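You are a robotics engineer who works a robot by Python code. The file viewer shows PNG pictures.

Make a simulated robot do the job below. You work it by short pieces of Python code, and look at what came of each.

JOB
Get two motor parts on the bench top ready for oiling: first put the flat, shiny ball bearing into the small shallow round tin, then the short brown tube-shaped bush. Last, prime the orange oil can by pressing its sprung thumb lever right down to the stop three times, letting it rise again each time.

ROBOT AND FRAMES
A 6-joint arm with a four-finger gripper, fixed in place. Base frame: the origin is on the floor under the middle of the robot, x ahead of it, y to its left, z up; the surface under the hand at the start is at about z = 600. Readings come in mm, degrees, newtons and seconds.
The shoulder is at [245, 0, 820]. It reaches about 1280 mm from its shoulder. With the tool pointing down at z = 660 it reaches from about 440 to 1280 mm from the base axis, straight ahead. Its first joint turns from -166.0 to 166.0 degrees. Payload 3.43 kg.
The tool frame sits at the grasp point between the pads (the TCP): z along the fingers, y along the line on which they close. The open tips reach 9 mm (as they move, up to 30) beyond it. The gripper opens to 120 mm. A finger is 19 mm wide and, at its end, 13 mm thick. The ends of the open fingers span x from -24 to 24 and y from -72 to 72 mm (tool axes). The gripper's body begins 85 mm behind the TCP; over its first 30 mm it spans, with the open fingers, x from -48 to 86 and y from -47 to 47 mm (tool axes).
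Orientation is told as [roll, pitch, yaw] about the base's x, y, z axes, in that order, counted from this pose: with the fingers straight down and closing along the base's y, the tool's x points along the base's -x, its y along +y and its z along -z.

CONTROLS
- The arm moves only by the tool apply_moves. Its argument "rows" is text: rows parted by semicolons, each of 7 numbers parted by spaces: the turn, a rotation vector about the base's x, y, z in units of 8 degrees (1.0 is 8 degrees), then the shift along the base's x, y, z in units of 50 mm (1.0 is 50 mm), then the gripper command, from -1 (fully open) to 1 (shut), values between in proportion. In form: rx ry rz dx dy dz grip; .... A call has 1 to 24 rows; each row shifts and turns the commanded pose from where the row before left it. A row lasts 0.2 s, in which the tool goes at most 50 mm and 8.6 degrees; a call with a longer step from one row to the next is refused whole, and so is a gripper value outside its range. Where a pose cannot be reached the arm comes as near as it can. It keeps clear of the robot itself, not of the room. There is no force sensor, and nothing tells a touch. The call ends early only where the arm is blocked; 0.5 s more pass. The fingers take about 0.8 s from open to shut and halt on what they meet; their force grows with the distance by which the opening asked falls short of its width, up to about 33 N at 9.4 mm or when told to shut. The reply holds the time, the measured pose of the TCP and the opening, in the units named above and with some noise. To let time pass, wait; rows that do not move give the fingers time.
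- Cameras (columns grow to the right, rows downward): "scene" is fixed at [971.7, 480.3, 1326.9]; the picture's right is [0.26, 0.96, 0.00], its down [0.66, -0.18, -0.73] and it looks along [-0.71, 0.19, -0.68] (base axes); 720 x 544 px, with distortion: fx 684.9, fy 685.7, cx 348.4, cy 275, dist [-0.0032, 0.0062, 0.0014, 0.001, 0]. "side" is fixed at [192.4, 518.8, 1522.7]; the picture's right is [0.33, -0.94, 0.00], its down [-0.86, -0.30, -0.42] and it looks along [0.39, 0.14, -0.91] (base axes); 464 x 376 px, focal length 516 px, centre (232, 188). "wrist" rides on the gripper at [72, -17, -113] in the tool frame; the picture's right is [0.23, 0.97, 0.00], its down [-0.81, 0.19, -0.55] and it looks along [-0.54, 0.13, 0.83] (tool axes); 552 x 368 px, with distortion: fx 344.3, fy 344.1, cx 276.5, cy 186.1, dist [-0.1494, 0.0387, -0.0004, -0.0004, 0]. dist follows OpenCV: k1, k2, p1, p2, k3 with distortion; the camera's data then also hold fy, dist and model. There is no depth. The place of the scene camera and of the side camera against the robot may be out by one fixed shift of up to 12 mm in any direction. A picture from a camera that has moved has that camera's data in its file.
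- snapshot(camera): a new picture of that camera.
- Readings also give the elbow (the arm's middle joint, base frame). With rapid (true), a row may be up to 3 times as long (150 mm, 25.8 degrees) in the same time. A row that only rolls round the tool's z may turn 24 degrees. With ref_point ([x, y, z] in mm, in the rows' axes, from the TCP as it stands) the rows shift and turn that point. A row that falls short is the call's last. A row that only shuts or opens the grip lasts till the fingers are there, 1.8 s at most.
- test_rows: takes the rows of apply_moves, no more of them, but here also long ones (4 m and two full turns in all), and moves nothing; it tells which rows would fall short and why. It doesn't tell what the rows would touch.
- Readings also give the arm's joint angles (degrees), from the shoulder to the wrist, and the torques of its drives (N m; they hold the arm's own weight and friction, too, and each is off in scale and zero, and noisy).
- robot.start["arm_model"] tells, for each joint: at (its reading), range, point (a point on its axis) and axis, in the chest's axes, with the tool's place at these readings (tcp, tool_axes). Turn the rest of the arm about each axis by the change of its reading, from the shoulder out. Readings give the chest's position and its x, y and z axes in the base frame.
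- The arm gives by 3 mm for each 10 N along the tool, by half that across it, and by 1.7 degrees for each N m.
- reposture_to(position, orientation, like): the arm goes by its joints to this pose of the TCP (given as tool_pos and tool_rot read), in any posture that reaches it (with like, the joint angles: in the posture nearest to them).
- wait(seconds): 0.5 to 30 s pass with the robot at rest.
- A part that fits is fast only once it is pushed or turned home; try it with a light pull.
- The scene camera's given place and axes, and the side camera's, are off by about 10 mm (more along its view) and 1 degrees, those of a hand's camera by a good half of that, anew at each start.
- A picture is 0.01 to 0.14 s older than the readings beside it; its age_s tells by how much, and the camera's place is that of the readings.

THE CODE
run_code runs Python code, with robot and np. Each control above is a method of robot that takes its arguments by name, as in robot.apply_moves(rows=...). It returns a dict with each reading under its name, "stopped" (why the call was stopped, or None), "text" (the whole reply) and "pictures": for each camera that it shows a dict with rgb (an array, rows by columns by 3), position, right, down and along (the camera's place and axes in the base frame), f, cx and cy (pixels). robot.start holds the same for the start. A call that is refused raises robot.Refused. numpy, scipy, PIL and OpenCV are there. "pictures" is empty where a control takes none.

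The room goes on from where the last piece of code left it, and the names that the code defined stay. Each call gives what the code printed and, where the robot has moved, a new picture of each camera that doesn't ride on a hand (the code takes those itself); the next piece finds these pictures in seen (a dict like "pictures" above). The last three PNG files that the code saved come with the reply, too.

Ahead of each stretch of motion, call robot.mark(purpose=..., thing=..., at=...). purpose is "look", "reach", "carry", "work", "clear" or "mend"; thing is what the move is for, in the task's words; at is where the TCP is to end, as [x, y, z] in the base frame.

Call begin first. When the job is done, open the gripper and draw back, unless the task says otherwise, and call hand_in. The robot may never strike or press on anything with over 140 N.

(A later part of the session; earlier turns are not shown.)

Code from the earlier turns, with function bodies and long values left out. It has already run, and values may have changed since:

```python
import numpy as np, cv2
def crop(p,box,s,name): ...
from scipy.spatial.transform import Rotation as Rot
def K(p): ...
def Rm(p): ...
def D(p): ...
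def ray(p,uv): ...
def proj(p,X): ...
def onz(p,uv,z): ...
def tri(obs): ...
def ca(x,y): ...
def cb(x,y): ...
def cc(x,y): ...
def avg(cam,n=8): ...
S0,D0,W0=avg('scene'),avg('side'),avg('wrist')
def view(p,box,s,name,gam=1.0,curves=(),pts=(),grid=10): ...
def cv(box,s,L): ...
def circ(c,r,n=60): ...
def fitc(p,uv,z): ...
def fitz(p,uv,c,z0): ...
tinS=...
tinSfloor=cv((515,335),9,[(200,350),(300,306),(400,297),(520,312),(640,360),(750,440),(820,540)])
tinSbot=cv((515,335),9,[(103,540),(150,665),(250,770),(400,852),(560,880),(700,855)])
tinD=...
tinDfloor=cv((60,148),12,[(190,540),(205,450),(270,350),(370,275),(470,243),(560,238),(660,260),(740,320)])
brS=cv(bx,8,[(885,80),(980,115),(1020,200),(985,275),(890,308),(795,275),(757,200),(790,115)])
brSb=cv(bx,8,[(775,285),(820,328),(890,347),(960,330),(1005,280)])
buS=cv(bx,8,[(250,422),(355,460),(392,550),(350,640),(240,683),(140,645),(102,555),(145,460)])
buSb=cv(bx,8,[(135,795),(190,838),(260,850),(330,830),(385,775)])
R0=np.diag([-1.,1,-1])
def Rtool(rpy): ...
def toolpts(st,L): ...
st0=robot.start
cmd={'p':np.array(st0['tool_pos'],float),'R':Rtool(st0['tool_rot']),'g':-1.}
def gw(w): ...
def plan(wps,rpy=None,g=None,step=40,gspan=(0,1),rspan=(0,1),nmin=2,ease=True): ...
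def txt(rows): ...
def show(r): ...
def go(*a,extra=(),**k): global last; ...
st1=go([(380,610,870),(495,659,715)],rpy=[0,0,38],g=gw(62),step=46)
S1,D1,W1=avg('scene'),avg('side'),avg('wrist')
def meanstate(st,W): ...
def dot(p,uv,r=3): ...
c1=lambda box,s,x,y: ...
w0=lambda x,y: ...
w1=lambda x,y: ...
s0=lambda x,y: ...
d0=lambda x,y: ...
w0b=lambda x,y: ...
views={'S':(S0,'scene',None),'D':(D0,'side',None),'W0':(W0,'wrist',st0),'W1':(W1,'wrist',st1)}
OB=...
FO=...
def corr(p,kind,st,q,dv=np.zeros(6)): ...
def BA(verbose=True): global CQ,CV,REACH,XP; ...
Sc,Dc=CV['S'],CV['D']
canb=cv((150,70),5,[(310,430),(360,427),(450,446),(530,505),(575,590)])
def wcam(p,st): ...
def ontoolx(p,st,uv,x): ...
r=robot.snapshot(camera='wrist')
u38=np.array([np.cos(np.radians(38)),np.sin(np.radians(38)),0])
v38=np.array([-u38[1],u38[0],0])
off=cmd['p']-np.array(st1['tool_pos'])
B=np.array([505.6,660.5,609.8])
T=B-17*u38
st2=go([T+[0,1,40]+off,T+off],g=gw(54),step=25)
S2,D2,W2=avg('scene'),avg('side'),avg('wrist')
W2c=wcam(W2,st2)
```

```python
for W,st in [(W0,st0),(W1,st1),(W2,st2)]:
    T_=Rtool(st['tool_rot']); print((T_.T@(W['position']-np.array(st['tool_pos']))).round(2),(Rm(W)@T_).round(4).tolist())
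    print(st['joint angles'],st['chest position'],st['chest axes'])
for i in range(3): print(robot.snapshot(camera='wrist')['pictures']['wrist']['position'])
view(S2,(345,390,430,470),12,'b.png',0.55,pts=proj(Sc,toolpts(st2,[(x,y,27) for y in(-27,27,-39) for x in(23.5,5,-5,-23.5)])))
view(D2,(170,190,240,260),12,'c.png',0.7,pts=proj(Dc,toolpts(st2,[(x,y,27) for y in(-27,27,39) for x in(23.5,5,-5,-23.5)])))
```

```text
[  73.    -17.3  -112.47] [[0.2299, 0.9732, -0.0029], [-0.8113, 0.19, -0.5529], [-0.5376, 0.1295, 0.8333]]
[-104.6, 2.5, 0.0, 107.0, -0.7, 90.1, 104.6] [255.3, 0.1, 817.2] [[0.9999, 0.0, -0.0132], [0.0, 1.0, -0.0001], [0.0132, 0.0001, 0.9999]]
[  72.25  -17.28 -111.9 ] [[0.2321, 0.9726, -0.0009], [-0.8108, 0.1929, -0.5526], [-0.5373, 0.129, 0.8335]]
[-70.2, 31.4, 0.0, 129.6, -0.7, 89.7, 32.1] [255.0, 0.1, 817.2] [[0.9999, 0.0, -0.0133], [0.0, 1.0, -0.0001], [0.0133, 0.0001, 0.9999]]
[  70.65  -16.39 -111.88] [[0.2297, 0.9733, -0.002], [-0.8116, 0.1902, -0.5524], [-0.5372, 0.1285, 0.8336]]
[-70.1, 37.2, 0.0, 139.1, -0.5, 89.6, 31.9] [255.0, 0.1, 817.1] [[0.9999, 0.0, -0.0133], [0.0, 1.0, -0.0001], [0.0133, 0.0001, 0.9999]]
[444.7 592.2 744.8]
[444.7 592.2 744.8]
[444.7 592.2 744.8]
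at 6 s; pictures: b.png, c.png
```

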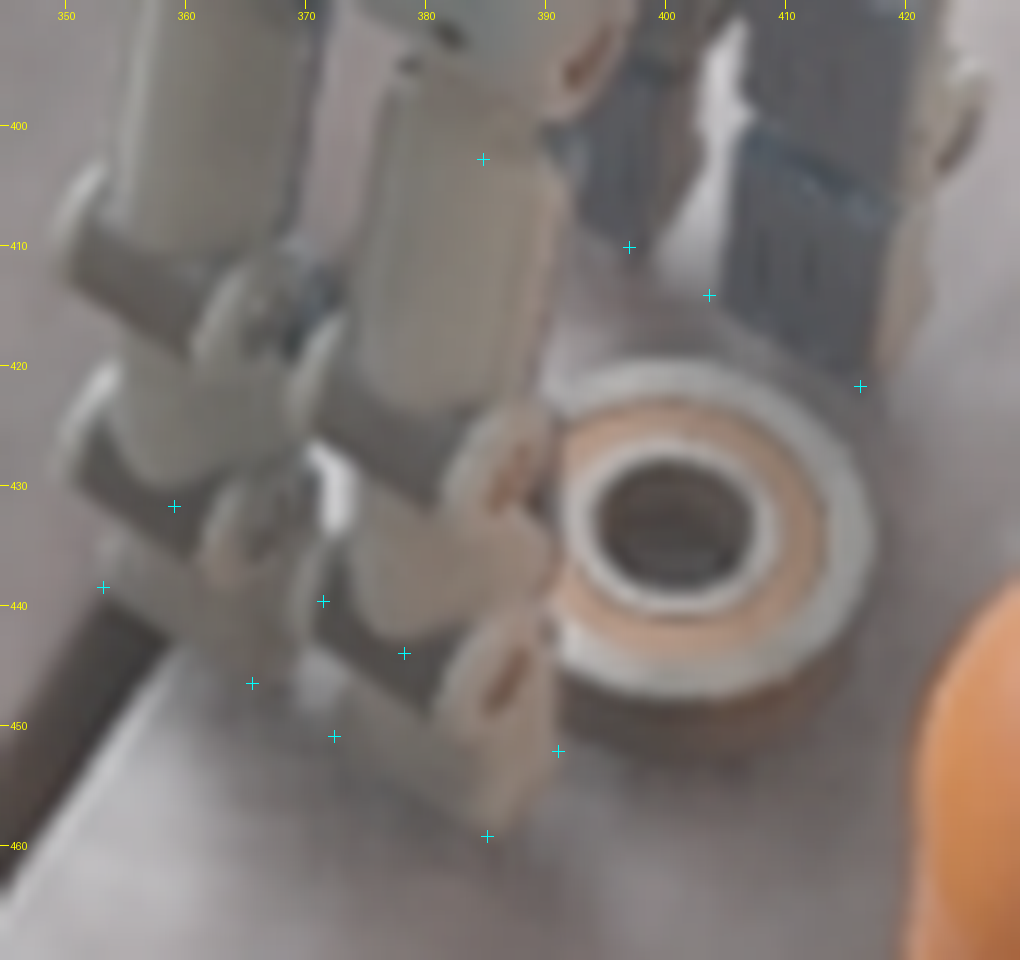

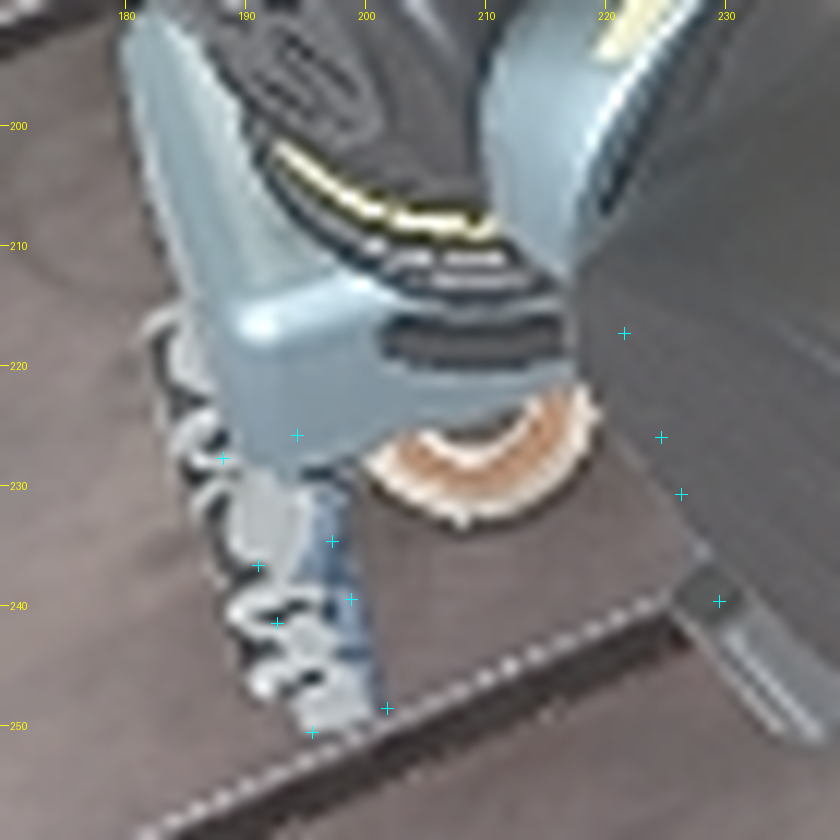

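```python
RC=np.mean([Rm(W)@Rtool(st['tool_rot']) for W,st in [(W0,st0),(W1,st1),(W2,st2)]],0); U,_,Vt=np.linalg.svd(RC); RC=U@Vt
def stfrom(W):
    T_=RC.T@Rm(W); T_=T_.T; U,_,Vt=np.linalg.svd(T_); T_=U@Vt
    return {'tool_pos':(W['position']-T_@np.array([72,-17,-112.6])).round(2),'tool_rot':Rot.from_matrix(T_@R0.T).as_euler('xyz',degrees=True).round(3)}
e0,e1,e2=stfrom(W0),stfrom(W1),stfrom(W2); print(e0,e1,e2)
m={id(st0):e0,id(st1):e1}
FO=[(f[0],m.get(id(f[1]),f[1]),*f[2:]) for f in FO]
views['W0']=(W0,'wrist',e0);views['W1']=(W1,'wrist',e1);views['W2']=(W2,'wrist',e2)
view(W2,(0,0,552,368),2,'a.png',0.8,grid=50)
w2=lambda x,y:c1((130,60),4,x,y)
OB['bearing']['W2']=w2(545,527)
for x,y,a in [(23.5,-27,(394,131)),(-5,-27,(357,361)),(23.5,27,(881,240)),(-5,27,(803,452)),(-23.5,27,(762,570))]:
    FO+=[('W2',e2,x,y,'54',w2(*a),1.5)]
FO+=[('S',e2,-5,27,'54',c1((345,390),12,720,300),1.),('S',e2,5,27,'54',c1((345,390),12,635,250),1.)]
BA(2)
print(fitc(CV['W2'],cv((130,60),4,[(383,510),(430,415),(545,381),(660,420),(712,525),(660,622),(548,658),(430,615)]),XP['bearing'][2]))
print(fitz(CV['W2'],cv((130,60),4,[(440,378),(490,348),(548,338),(620,354),(670,392)]),np.r_[XP['bearing'][:2],19.9],600))
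print('can',fitz(CV['W2'],cv((130,60),4,[(270,711),(340,711),(430,735),(500,782),(535,840)]),np.array([579,693.6,33.4]),600))
```

```text
{'tool_pos': array([123.53, 526.66, 943.8 ]), 'tool_rot': array([ 0.057,  0.094, -0.038])} {'tool_pos': array([493.17, 658.42, 712.8 ]), 'tool_rot': array([-5.9000e-02, -1.2000e-02,  3.8093e+01])} {'tool_pos': array([490.7 , 650.45, 632.36]), 'tool_rot': array([ 0.202, -0.082, 38.146])}
bearing [506.  660.2 609.4] {'S': [0.0, -0.1], 'D': [0.1, 0.2], 'W0': [-0.3, 0.0], 'W1': [0.1, 0.3], 'W2': [-0.0, -0.1]}
bush [560.5 550.6 642.7] {'S': [0.6, -0.1], 'D': [0.3, -0.1], 'W0': [-0.0, -0.2], 'W1': [-0.1, -0.1]}
pivot [365.9 744.3 609.4] {'S': [0.1, 0.2], 'D': [-0.3, 0.8], 'W0': [0.3, 1.3], 'W1': [-0.1, -0.2]}
spout [508.5 763.2 763.9] {'S': [0.1, -0.3], 'D': [0.1, -0.6], 'W0': [-0.2, -0.6]}
n1 [789.  635.5 599. ] {'D': [-0.2, -0.1], 'W0': [0.0, -0.1], 'W1': [-0.1, -0.1]}
n2 [746.6 593.5 598.9] {'D': [-0.1, 0.1], 'W0': [-0.4, -0.4], 'W1': [0.0, 0.2]}
n3 [701.8 553.9 598.9] {'D': [0.1, 0.0], 'W0': [0.1, 0.0], 'W1': [-0.0, -0.0]}
n4 [645.8 498.3 598.8] {'D': [0.1, 0.1], 'W0': [0.1, 0.2]}
n5 [171.6 887.  599. ] {'D': [0.3, -0.2], 'W0': [0.3, -0.2]}
sw [295.4 522.7 660.3] {'S': [0.6, -0.1], 'D': [0.0, 0.1], 'W0': [-0.5, -0.1]}
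bulb [353.2 480.4 721.8] {'S': [0.3, -0.3], 'D': [0.3, -0.6], 'W0': [-0.2, -0.5]}
bc1 [309.1 584.8 616.8] {'S': [-0.7, 0.1], 'D': [-0.7, -0.5], 'W0': [0.0, -0.1]}
bc2 [353.8 419.3 617.8] {'S': [0.4, -0.0], 'W0': [-0.4, -0.1]}
neck [579.2 693.6 703.8] {'S': [-1.2, 1.0], 'W1': [0.5, 0.7], 'D': [0.1, 0.5]}
levertip [605.6 658.2 705.5] {'S': [-0.5, 0.2], 'D': [-0.7, -0.2], 'W0': [0.3, 0.2]}
tinspot1 [511.4 906.  599.8] {'S': [-0.1, 0.0], 'D': [-0.1, -0.1]}
tinspot2 [494.7 894.4 599.9] {'S': [-0.1, 0.0], 'D': [-0.2, -0.1]}
W0 23.5 -59.75 [ 0.7 -0.5]
W0 23.5 59.75 [ 0.6 -0.1]
W0 5 -59.75 [ 0.5 -1.8]
W0 5 59.75 [-0.1 -0.7]
W0 -5 -59.75 [0.6 3.5]
W0 -5 59.75 [-0.8  0.7]
W0 -23.5 -59.75 [ 0.3 -0.1]
W0 -23.5 59.75 [-1.  -0.3]
W1 23.5 -31.25 [ 0.7 -0.4]
W1 -5 -31.25 [0.4 1.1]
W1 23.5 31.25 [ 0.3 -0.3]
W1 5 31.25 [-0.4 -1.4]
W1 -5 31.25 [-0.4  1. ]
W1 -23.5 31.25 [-0.6 -0.1]
S -23.5 -59.75 [ 0.4 -0.6]
S -23.5 59.75 [-1.2 -0.4]
S -23.5 31.25 [-0.6  0.1]
S -5 31.25 [-0.4 -0.3]
S 5 31.25 [-0.3 -0.3]
D 23.5 31.25 [ 0.  -0.3]
W2 23.5 -27 [-0.  -0.4]
W2 -5 -27 [-0.   0.5]
W2 23.5 27 [ 0.1 -0.5]
W2 -5 27 [0.2 0.3]
W2 -23.5 27 [-0.7  1.1]
S -5 27 [0.3 0.4]
S 5 27 [0.7 0.6]
cost 22.85387441719468 {'scene': array([-14.99,   0.49, -20.88,   0.  ,   0.53,   0.79]), 'side': array([ 0.69, -3.8 , -0.75, -0.59, -0.12,  0.1 ]), 'wrist': array([ 1.19,  1.18,  0.13,  0.7 , -0.13,  0.55])} {'54': np.float64(28.624130899339345), '62': np.float64(27.449421130351507), 'open': np.float64(8.92822478336999)} sd {'54': np.float64(0.9094248476608363), '62': np.float64(0.8547059840440107), 'open': np.float64(0.4958513140888436)} [0.56119271 0.56088189 1.16286617]
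(array([506. , 660.5,  19.9]), np.float64(0.35))
(array([599.8]), np.float64(0.48))
can (array([599.1]), np.float64(0.34))
at 6 s; pictures: a.png
```

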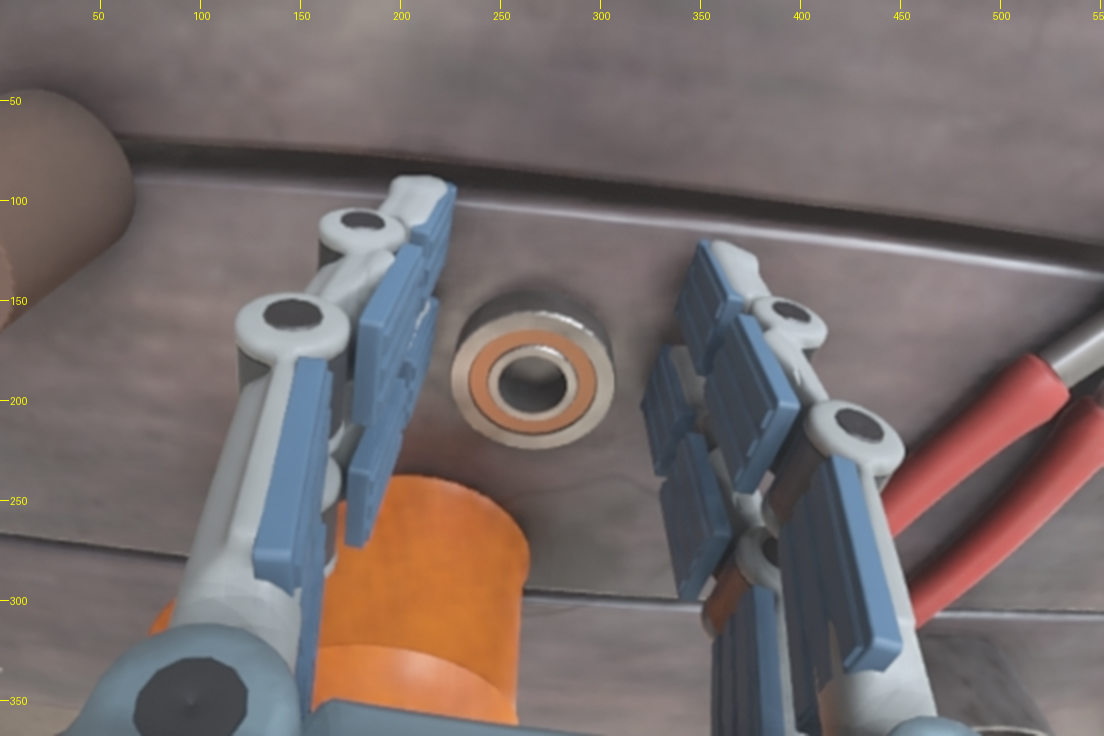

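```python
g=gw(29)
st3=go([cmd['p']+1.0*u38-1.4*v38+[0,0,-1.5]],g=gw(44),nmin=2,extra=[[0,0,0,0,0,0,g]])
W3=avg('wrist'); e3=stfrom(W3); print(e3)
view(W3,(130,60,430,300),4,'a.png',0.8)
```

```text
{'stopped': None, 'time': 6.4, 'tool_pos': [492.1, 648.9, 630.8], 'tool_rot': [0.0, -0.3, 38.1], 'gripper_width': 39.4, 'joint torques': [0.51, -46.74, 1.05, -10.6, -0.28, 0.3, 0.25]}
cmd [495.7 649.7 631.3]
{'tool_pos': array([491.98, 648.67, 630.13]), 'tool_rot': array([-0.27 , -0.246, 38.198])}
at 6 s; pictures: scene, side, a.png
```

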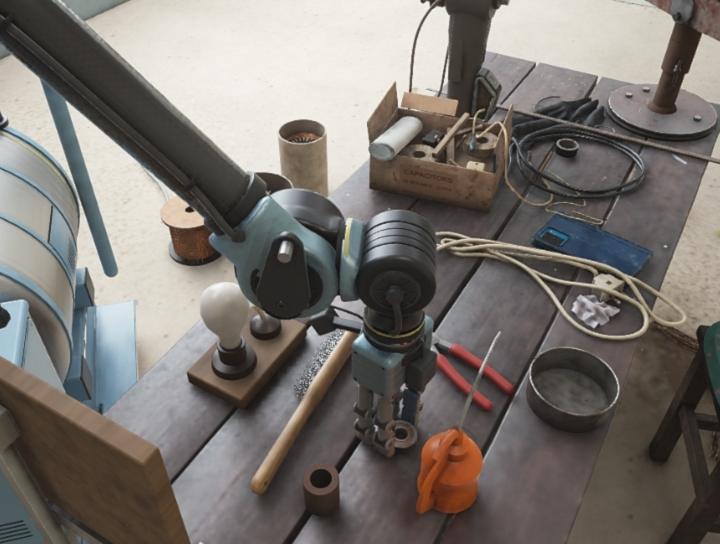

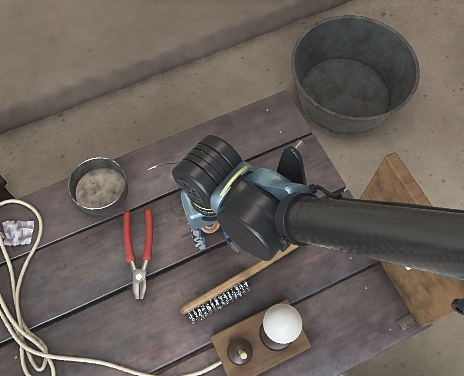

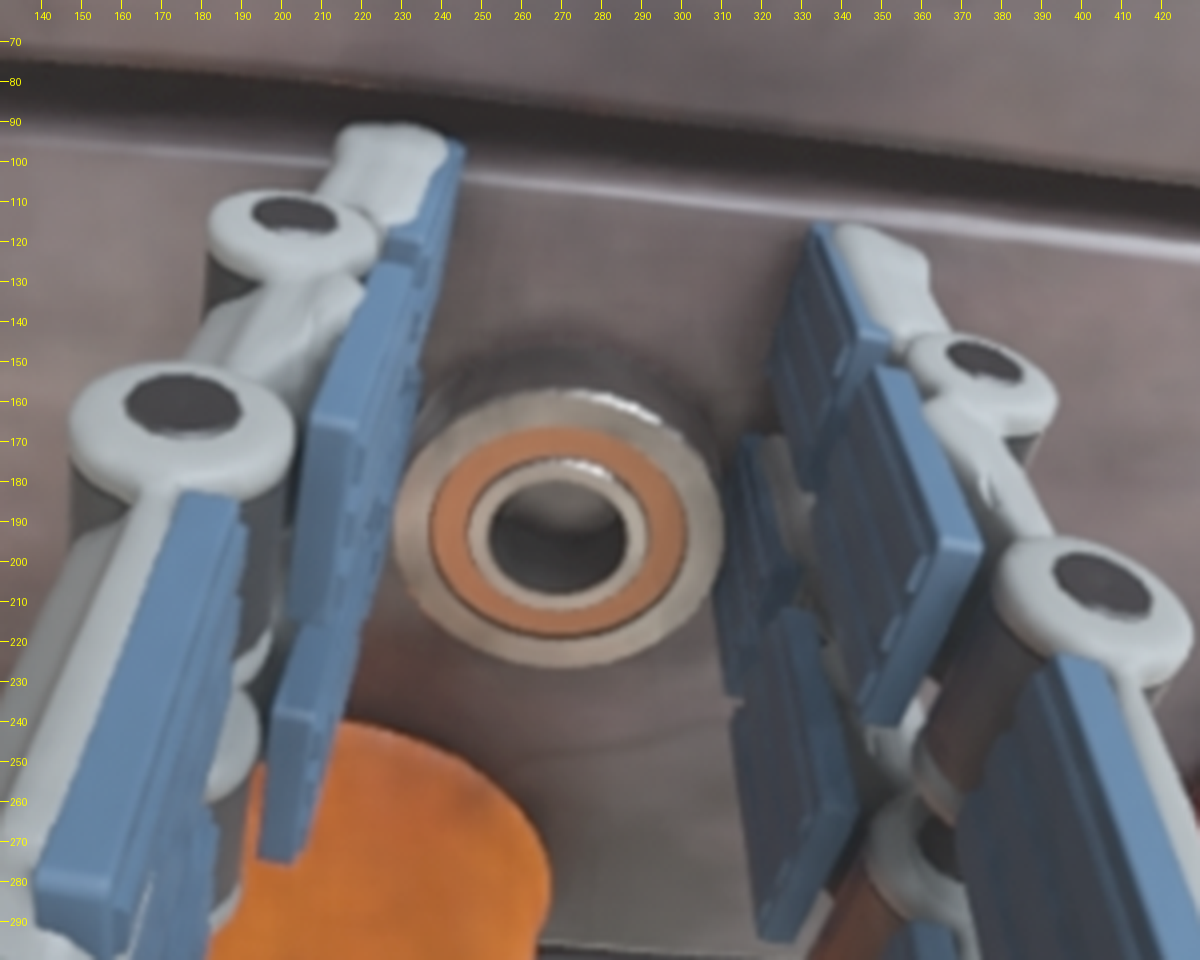

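```python
TIN=np.array([502.0,884.0,638.])
robot.mark(purpose='carry',thing='ball bearing',at=[503.5,885.2,632])
off=np.array([3.,.6,1.2])
st4=go([cmd['p']+[-4,-1,50],(440,710,742),(440,810,745),np.array([503.5,885,690])+off],step=42)
S4,D4,W4=avg('scene'),avg('side'),avg('wrist'); e4=stfrom(W4); print(e4)
W4c=wcam(W4,e4)
view(W4,(0,0,552,368),2,'a.png',0.8,grid=50,curves=[proj(W4c,circ(TIN,53.2)),proj(W4c,circ([502,884,600],50.5))])
```

```text
{'stopped': None, 'time': 9.0, 'tool_pos': [503.2, 884.3, 690.8], 'tool_rot': [0.0, -0.3, 38.1], 'gripper_width': 39.4, 'joint torques': [-0.96, -65.05, 1.33, -15.25, -0.39, 0.08, 0.13]}
cmd [506.5 885.6 691.2]
{'tool_pos': array([502.87, 883.95, 691.43]), 'tool_rot': array([-0.091, -0.203, 38.02 ])}
at 9 s; pictures: scene, side, a.png
```

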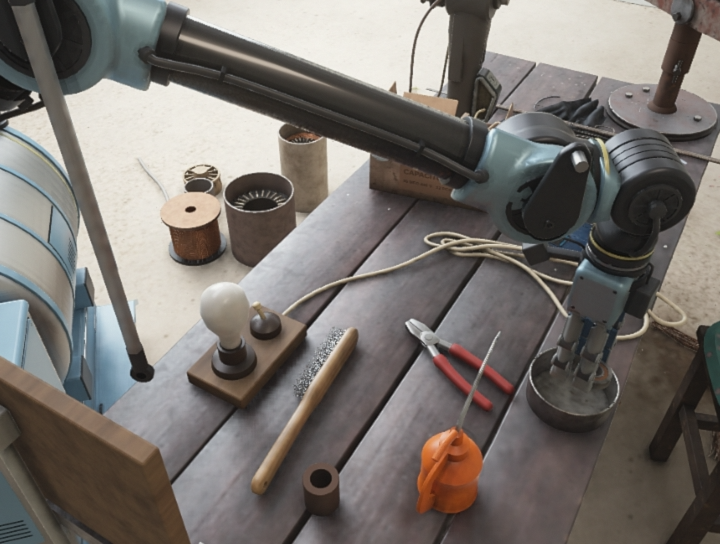

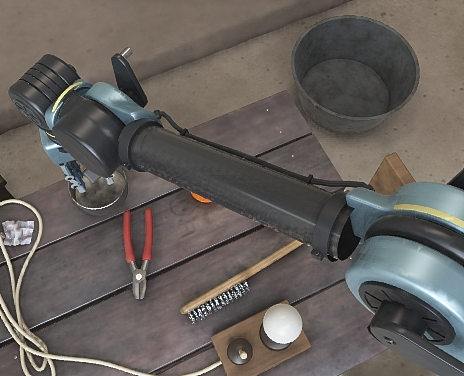

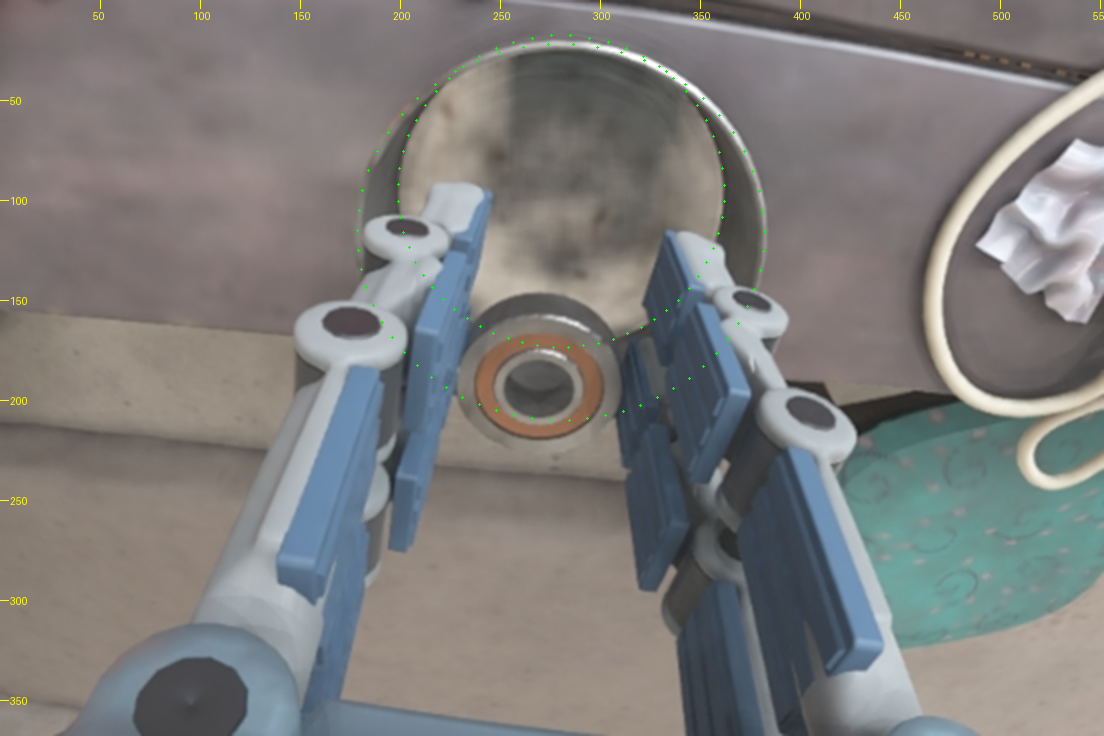

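```python
view(W4,(165,5,400,240),5,'a.png',0.8)
```

```text
at 9 s; pictures: a.png
```

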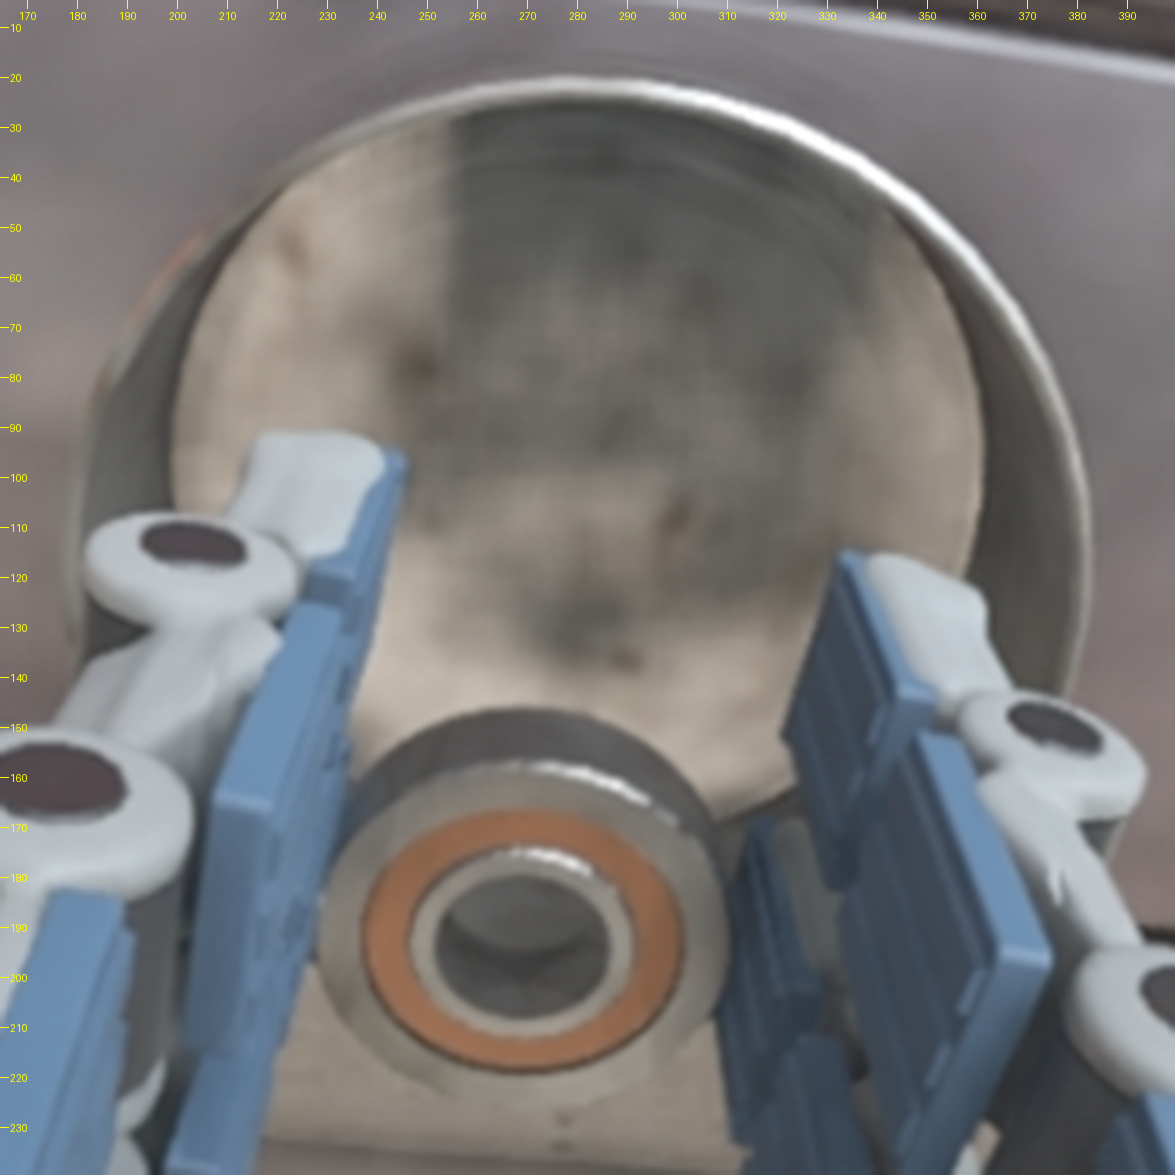

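```python
rim=cv((165,5),5,[(570,86),(700,99),(820,149),(930,222),(1020,340),(1075,470),(1085,570),(1070,680),(440,104),(330,147),(180,262),(100,385),(73,560)])
flo=cv((165,5),5,[(172,450),(190,335),(240,240),(940,275),(975,370),(983,470),(968,570),(760,806)])
for z in (636,638,640): print(z,fitc(W4c,rim,z))
for z in (599,600,602): print(z,fitc(W4c,flo,z))
w4=lambda x,y:c1((165,5),5,x,y)
print(onz(W4c,w4(624,660),599.9),onz(W4c,w4(676,517),599.9),XP['tinspot1'],XP['tinspot2'])
b=onz(W4c,w4(523,945),e4['tool_pos'][2]-20.7); print('bearing in tool',Rtool(e4['tool_rot']).T@(b-e4['tool_pos']))
```

```text
636 (array([502.8, 884.7,  53.9]), np.float64(0.48))
638 (array([502.2, 884. ,  53.2]), np.float64(0.47))
640 (array([501.7, 883.3,  52.6]), np.float64(0.47))
599 (array([502.5, 884.5,  50.7]), np.float64(0.29))
600 (array([502.3, 884.2,  50.5]), np.float64(0.29))
602 (array([501.8, 883.6,  50. ]), np.float64(0.29))
[511.42376136 905.18171804 599.9       ] [494.23691109 893.75905336 599.9       ] [511.3832632  906.01453419 599.75284071] [494.67466279 894.40582459 599.8735919 ]
bearing in tool [-18.11163695  -0.08494756  20.76446116]
at 9 s; pictures: none, as the robot has not moved
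```

```python
TIN=np.array([502.3,884.1,638.])
st5=go([cmd['p']+[1.2,1.2,-20],cmd['p']+[1.2,1.2,-58.8]],step=20)
W5=avg('wrist'); S5=avg('scene'); e5=stfrom(W5); print(e5)
view(W5,(120,20,440,280),4,'a.png',0.8)
view(S5,(510,310,640,445),7,'b.png',0.6)
```

```text
{'stopped': None, 'time': 10.1, 'tool_pos': [504.4, 885.1, 635.1], 'tool_rot': [0.0, -0.4, 38.1], 'gripper_width': 39.4, 'joint torques': [1.08, -63.3, 1.47, -13.84, -0.34, 0.1, 0.15]}
cmd [507.7 886.8 632.4]
{'tool_pos': array([504.7 , 884.63, 634.98]), 'tool_rot': array([-3.2000e-02, -3.8600e-01,  3.8106e+01])}
at 10 s; pictures: scene, side, a.png, b.png
```

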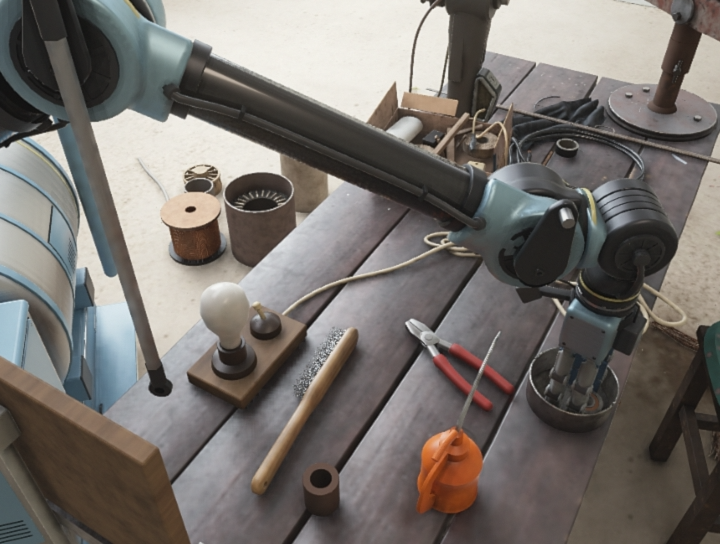

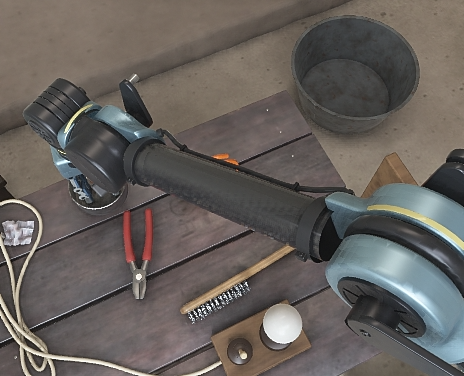

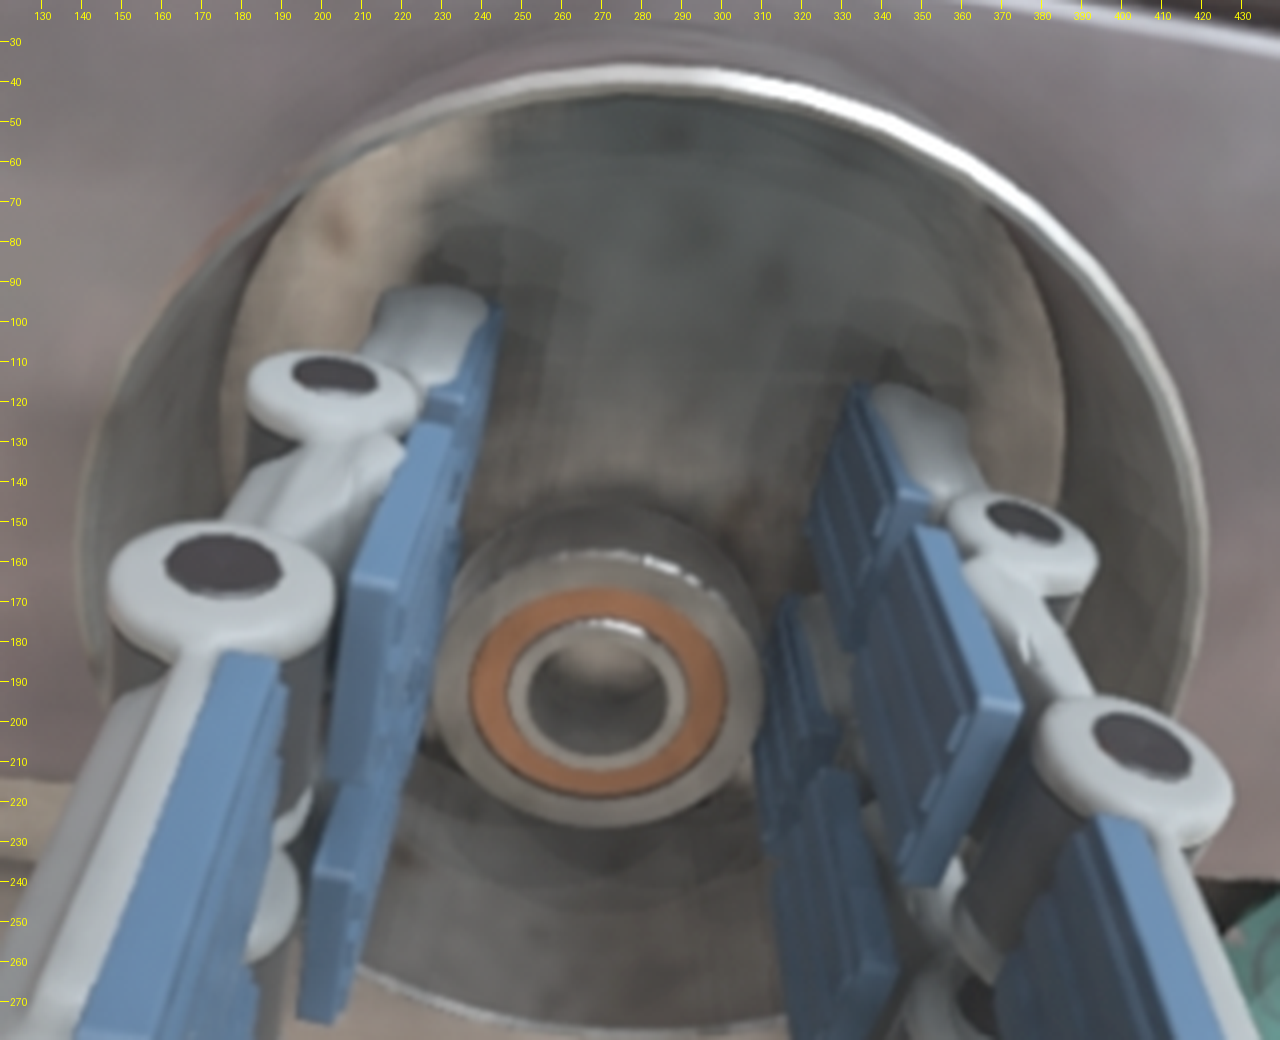

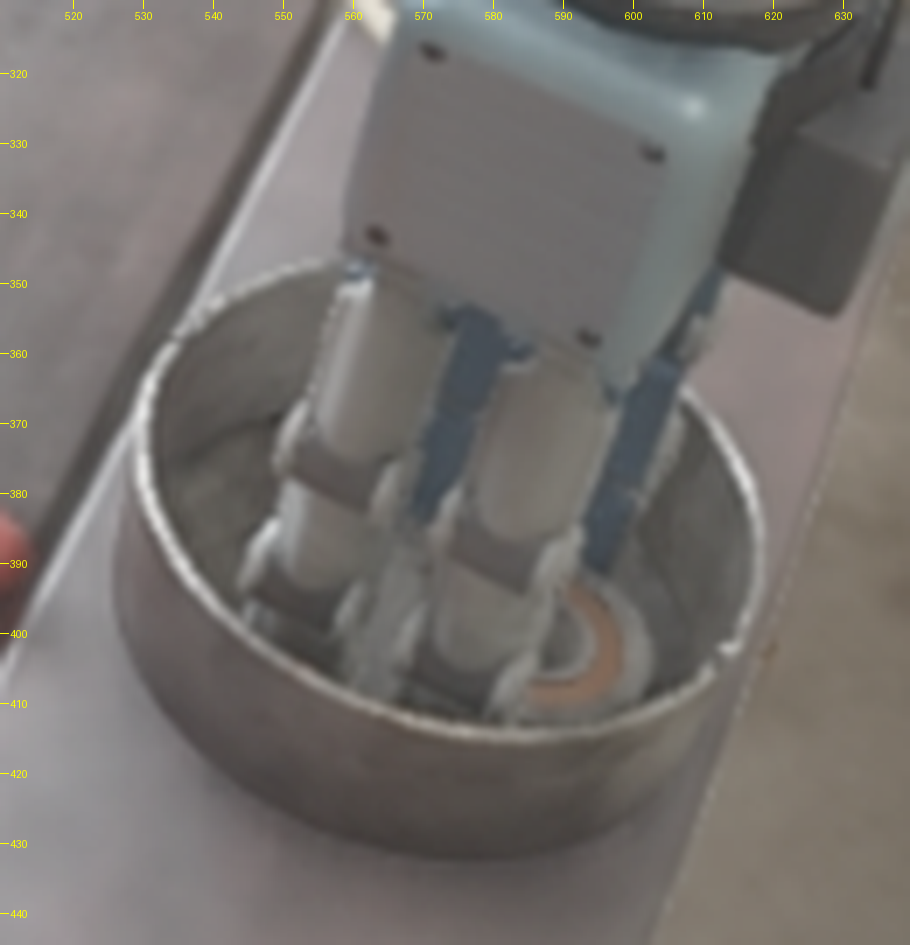

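```python
r=go([cmd['p']+0.8*v38+[0,0,-3.3]],nmin=2)
robot.mark(purpose='clear',thing='ball bearing',at=[503,885,700])
g=gw(45); last=robot.apply_moves(rows=txt([[0,0,0,0,0,0,g]])); cmd['g']=g; show(last)
W6=avg('wrist'); e6=stfrom(W6); print(e6)
view(W6,(120,20,440,280),4,'a.png',0.8)
```

```text
{'stopped': None, 'time': 10.7, 'tool_pos': [504.5, 888.0, 635.2], 'tool_rot': [-0.1, -0.4, 38.1], 'gripper_width': 39.4, 'joint torques': [-3.1, -58.24, 1.43, -10.18, 0.37, -0.77, 0.19]}
cmd [507.2 887.4 629.1]
{'stopped': None, 'time': 12.3, 'tool_pos': [504.8, 887.0, 633.6], 'tool_rot': [0.0, 0.0, 37.9], 'gripper_width': 44.8, 'joint torques': [-0.58, -59.49, 1.68, -10.43, -0.2, 0.17, 0.25]}
{'tool_pos': array([503.42, 886.79, 632.38]), 'tool_rot': array([-0.078, -0.085, 37.974])}
at 12 s; pictures: scene, side, a.png
```

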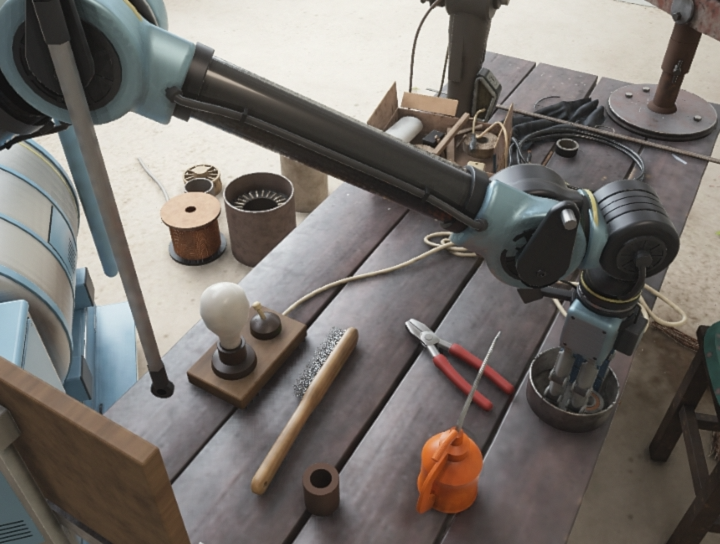

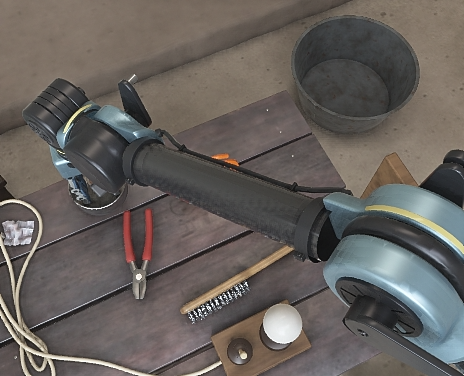

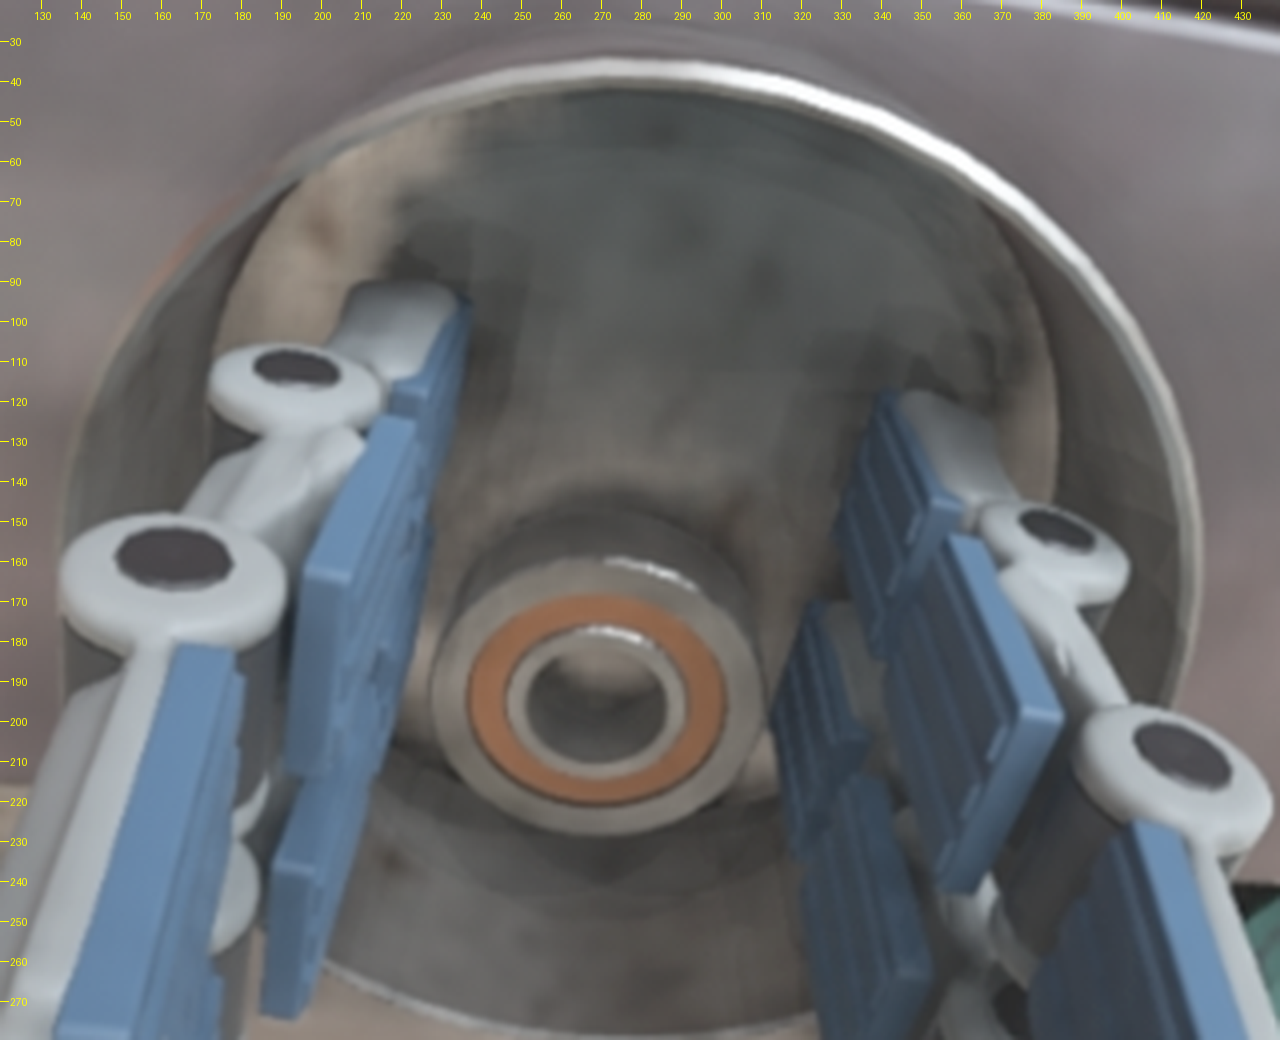

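```python
Sc,Dc=CV['S'],CV['D']
print('board corners',tri([(Sc,(158,448)),(Dc,d0(1187,457))]),tri([(Sc,(140,465)),(Dc,d0(1158,468))]))
for uv in [d0(1187,457),d0(1158,468),d0(1390,755),d0(1390,800)]: print(onz(Dc,uv,840).round())
for uv in [(158,448),(0,360),(0,383)]: print('S',onz(Sc,uv,840).round())
for uv in [d0(1056,640),d0(1260,980)]: print('bottom',onz(Dc,uv,599).round())
view(S2,(150,150,460,380),4,'a.png',0.6,grid=20)
view(D2,(150,110,400,290),5,'b.png',0.6,grid=20)
```

```text
board corners (array([623.1, 405.7, 845.2]), [5.7, 5.7]) (array([624.4, 401.9, 827.8]), [7.6, 7.6])
[627. 399. 840.]
[616. 411. 840.]
[505. 279. 840.]
[483. 275. 840.]
S [620. 411. 840.]
S [492. 279. 840.]
S [519. 282. 840.]
bottom [620. 410. 599.]
bottom [451. 246. 599.]
at 12 s; pictures: a.png, b.png
```

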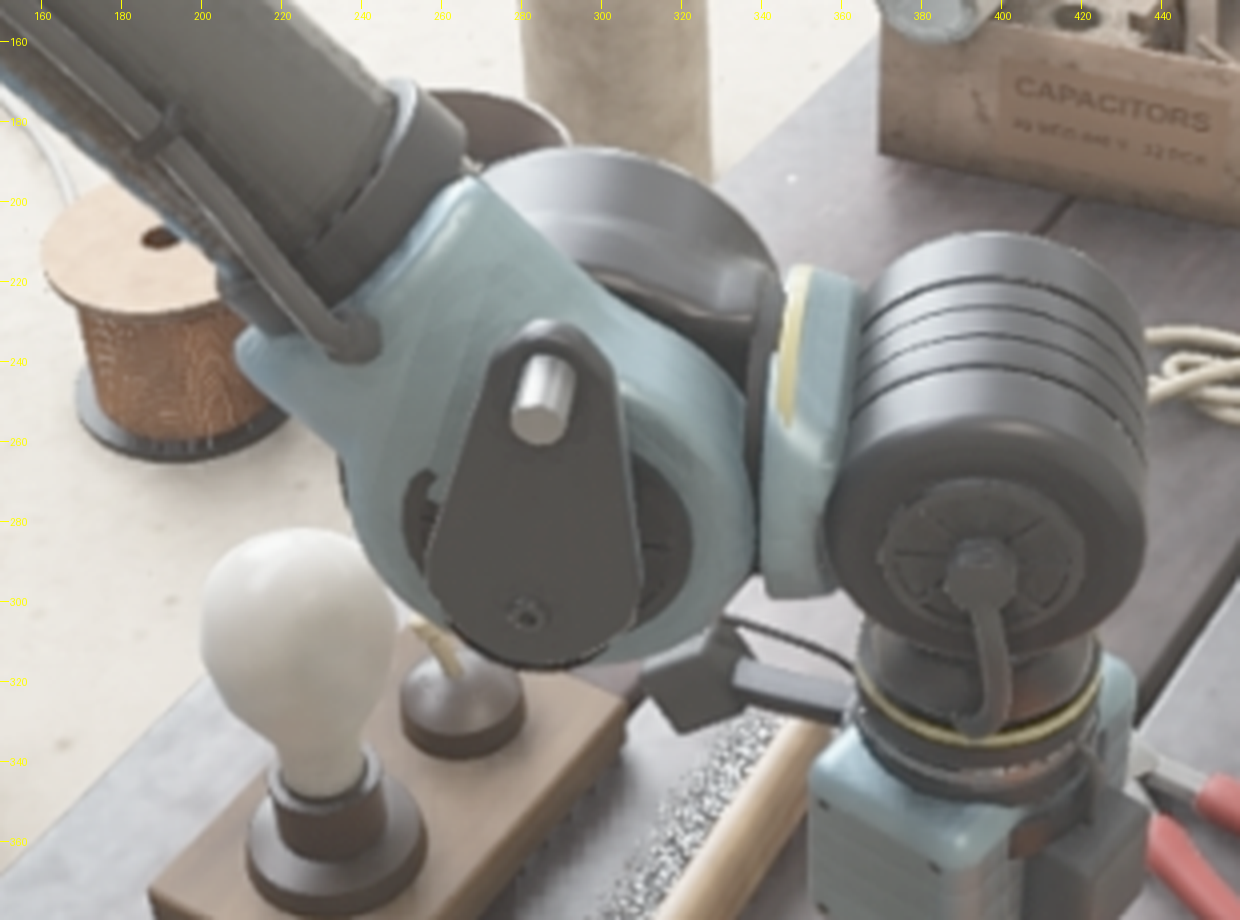

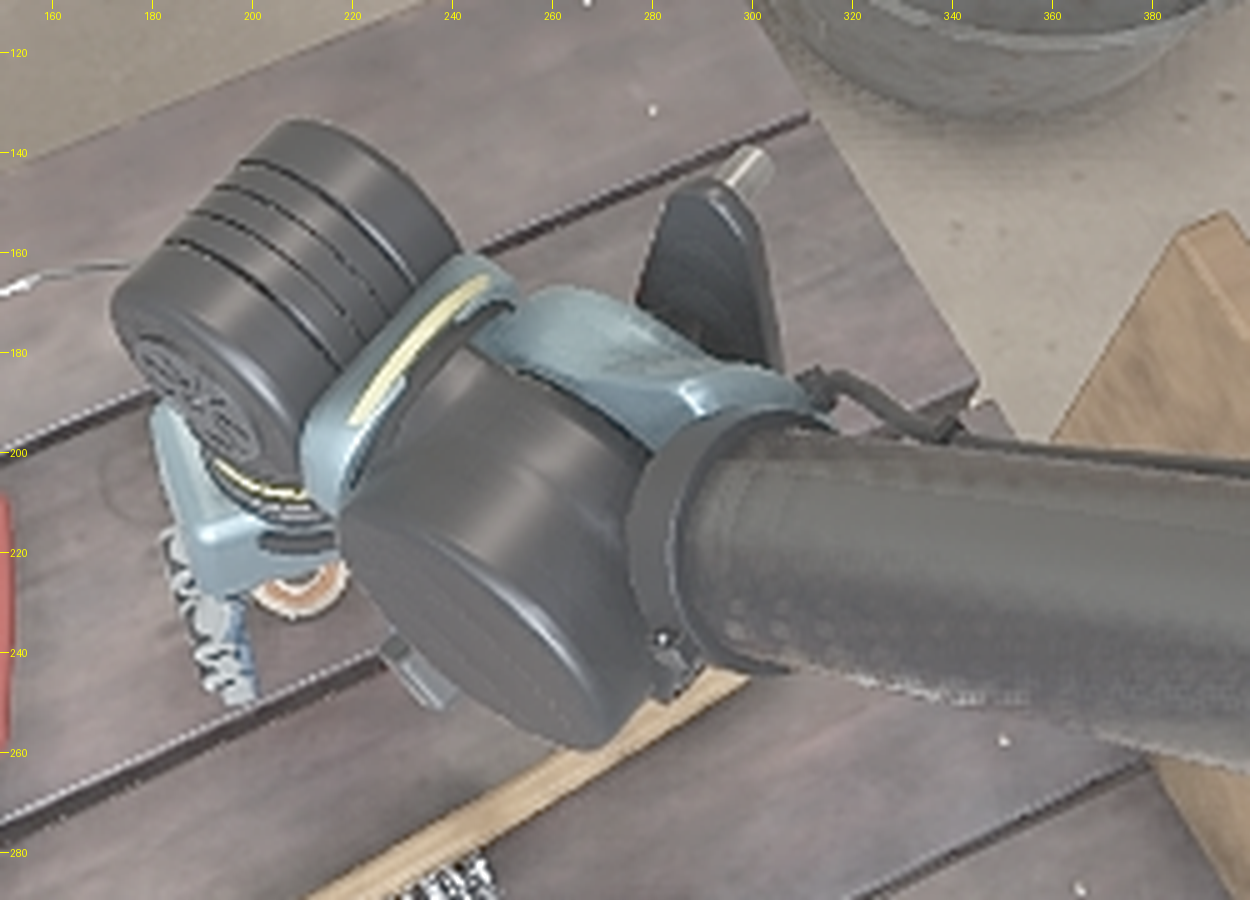

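```python
pin,_=tri([(Sc,(285,256)),(Dc,(302,142))]); print(pin,_)
def headframe(p):
    h=np.array([p[0]-246.5,p[1],0.]);h/=np.linalg.norm(h); return np.array([h,[h[1],-h[0],0],[0,0,1]])
H=headframe(e2['tool_pos']); rel=H@(pin-e2['tool_pos']); print('pin rel (ahead,right,up)',rel.round())
def onlat(uv,l):
    o,d=ray(Sc,uv); o=H@(o-e2['tool_pos']); d=H@d; return o+d*(l-o[1])/d[1]
L=[onlat(uv,l) for uv,l in [((281,303),rel[1]-15),((285,317),rel[1]-15),((257,298),rel[1]-15),((292,316),42),((240,285),42),((208,238),42)]]
Tb=np.array([573,560,656.]); Hb=headframe(Tb); nb=np.array([-.697,.717,0])
for q in L+[rel]:
    w=Tb+Hb.T@q; print(q.round(),w.round(),'dist to board face',round((w-[616,411,0])@nb),'above top',round(w[2]-842))
```

```text
[535.7 534.2 942.7] [1.1, 1.1]
pin rel (ahead,right,up) [-93.  83. 310.]
[-103.   68.  241.] [580. 437. 897.] dist to board face 44 above top 55
[-100.   68.  224.] [581. 439. 880.] dist to board face 44 above top 38
[-124.   68.  245.] [569. 418. 901.] dist to board face 38 above top 59
[-100.   42.  198.] [559. 453. 854.] dist to board face 70 above top 12
[-147.   42.  235.] [535. 412. 891.] dist to board face 57 above top 49
[-170.   42.  290.] [524. 392. 946.] dist to board face 51 above top 104
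[-93.  83. 310.] [598. 438. 966.] dist to board face 32 above top 124
at 12 s; pictures: none, as the robot has not moved
```

```python
p0=cmd['p'].copy()
robot.mark(purpose='clear',thing='ball bearing',at=[503,885,690])
rows,new=plan([p0+[0,-.6,25],p0+[-1,-1.5,62],(445,810,750),(445,700,755),(525,598,746)],g=gw(60),step=42,gspan=(.3,.9))
last=robot.apply_moves(rows=txt(rows[:3])) if False else None
robot.mark(purpose='reach',thing='brown bush',at=[573,560,656])
st7=go([p0+[0,-.6,25],p0+[-1,-1.5,62],(445,810,750),(445,700,755),(525,598,746)],g=gw(60),step=42,gspan=(.3,.9))
W7=avg('wrist'); S7=avg('scene'); D7=avg('side'); e7=stfrom(W7); print(e7)
W7c=wcam(W7,e7)
view(W7,(0,0,552,368),2,'a.png',0.8,grid=50,curves=[proj(W7c,circ(XP['bush'],19.5))])
view(W7,(200,200,380,368),7,'b.png',0.8)
view(D7,(60,148,140,224),10,'c.png',0.7)
```

```text
{'stopped': None, 'time': 15.1, 'tool_pos': [523.8, 596.9, 744.9], 'tool_rot': [0.3, 0.1, 38.1], 'gripper_width': 60.1, 'joint torques': [-0.55, -40.84, 1.33, -12.81, -0.32, 0.22, 0.19]}
cmd [525. 598. 746.]
{'tool_pos': array([522.98, 596.3 , 744.57]), 'tool_rot': array([ 0.156, -0.097, 38.148])}
at 15 s; pictures: scene, side, a.png, b.png, c.png
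```

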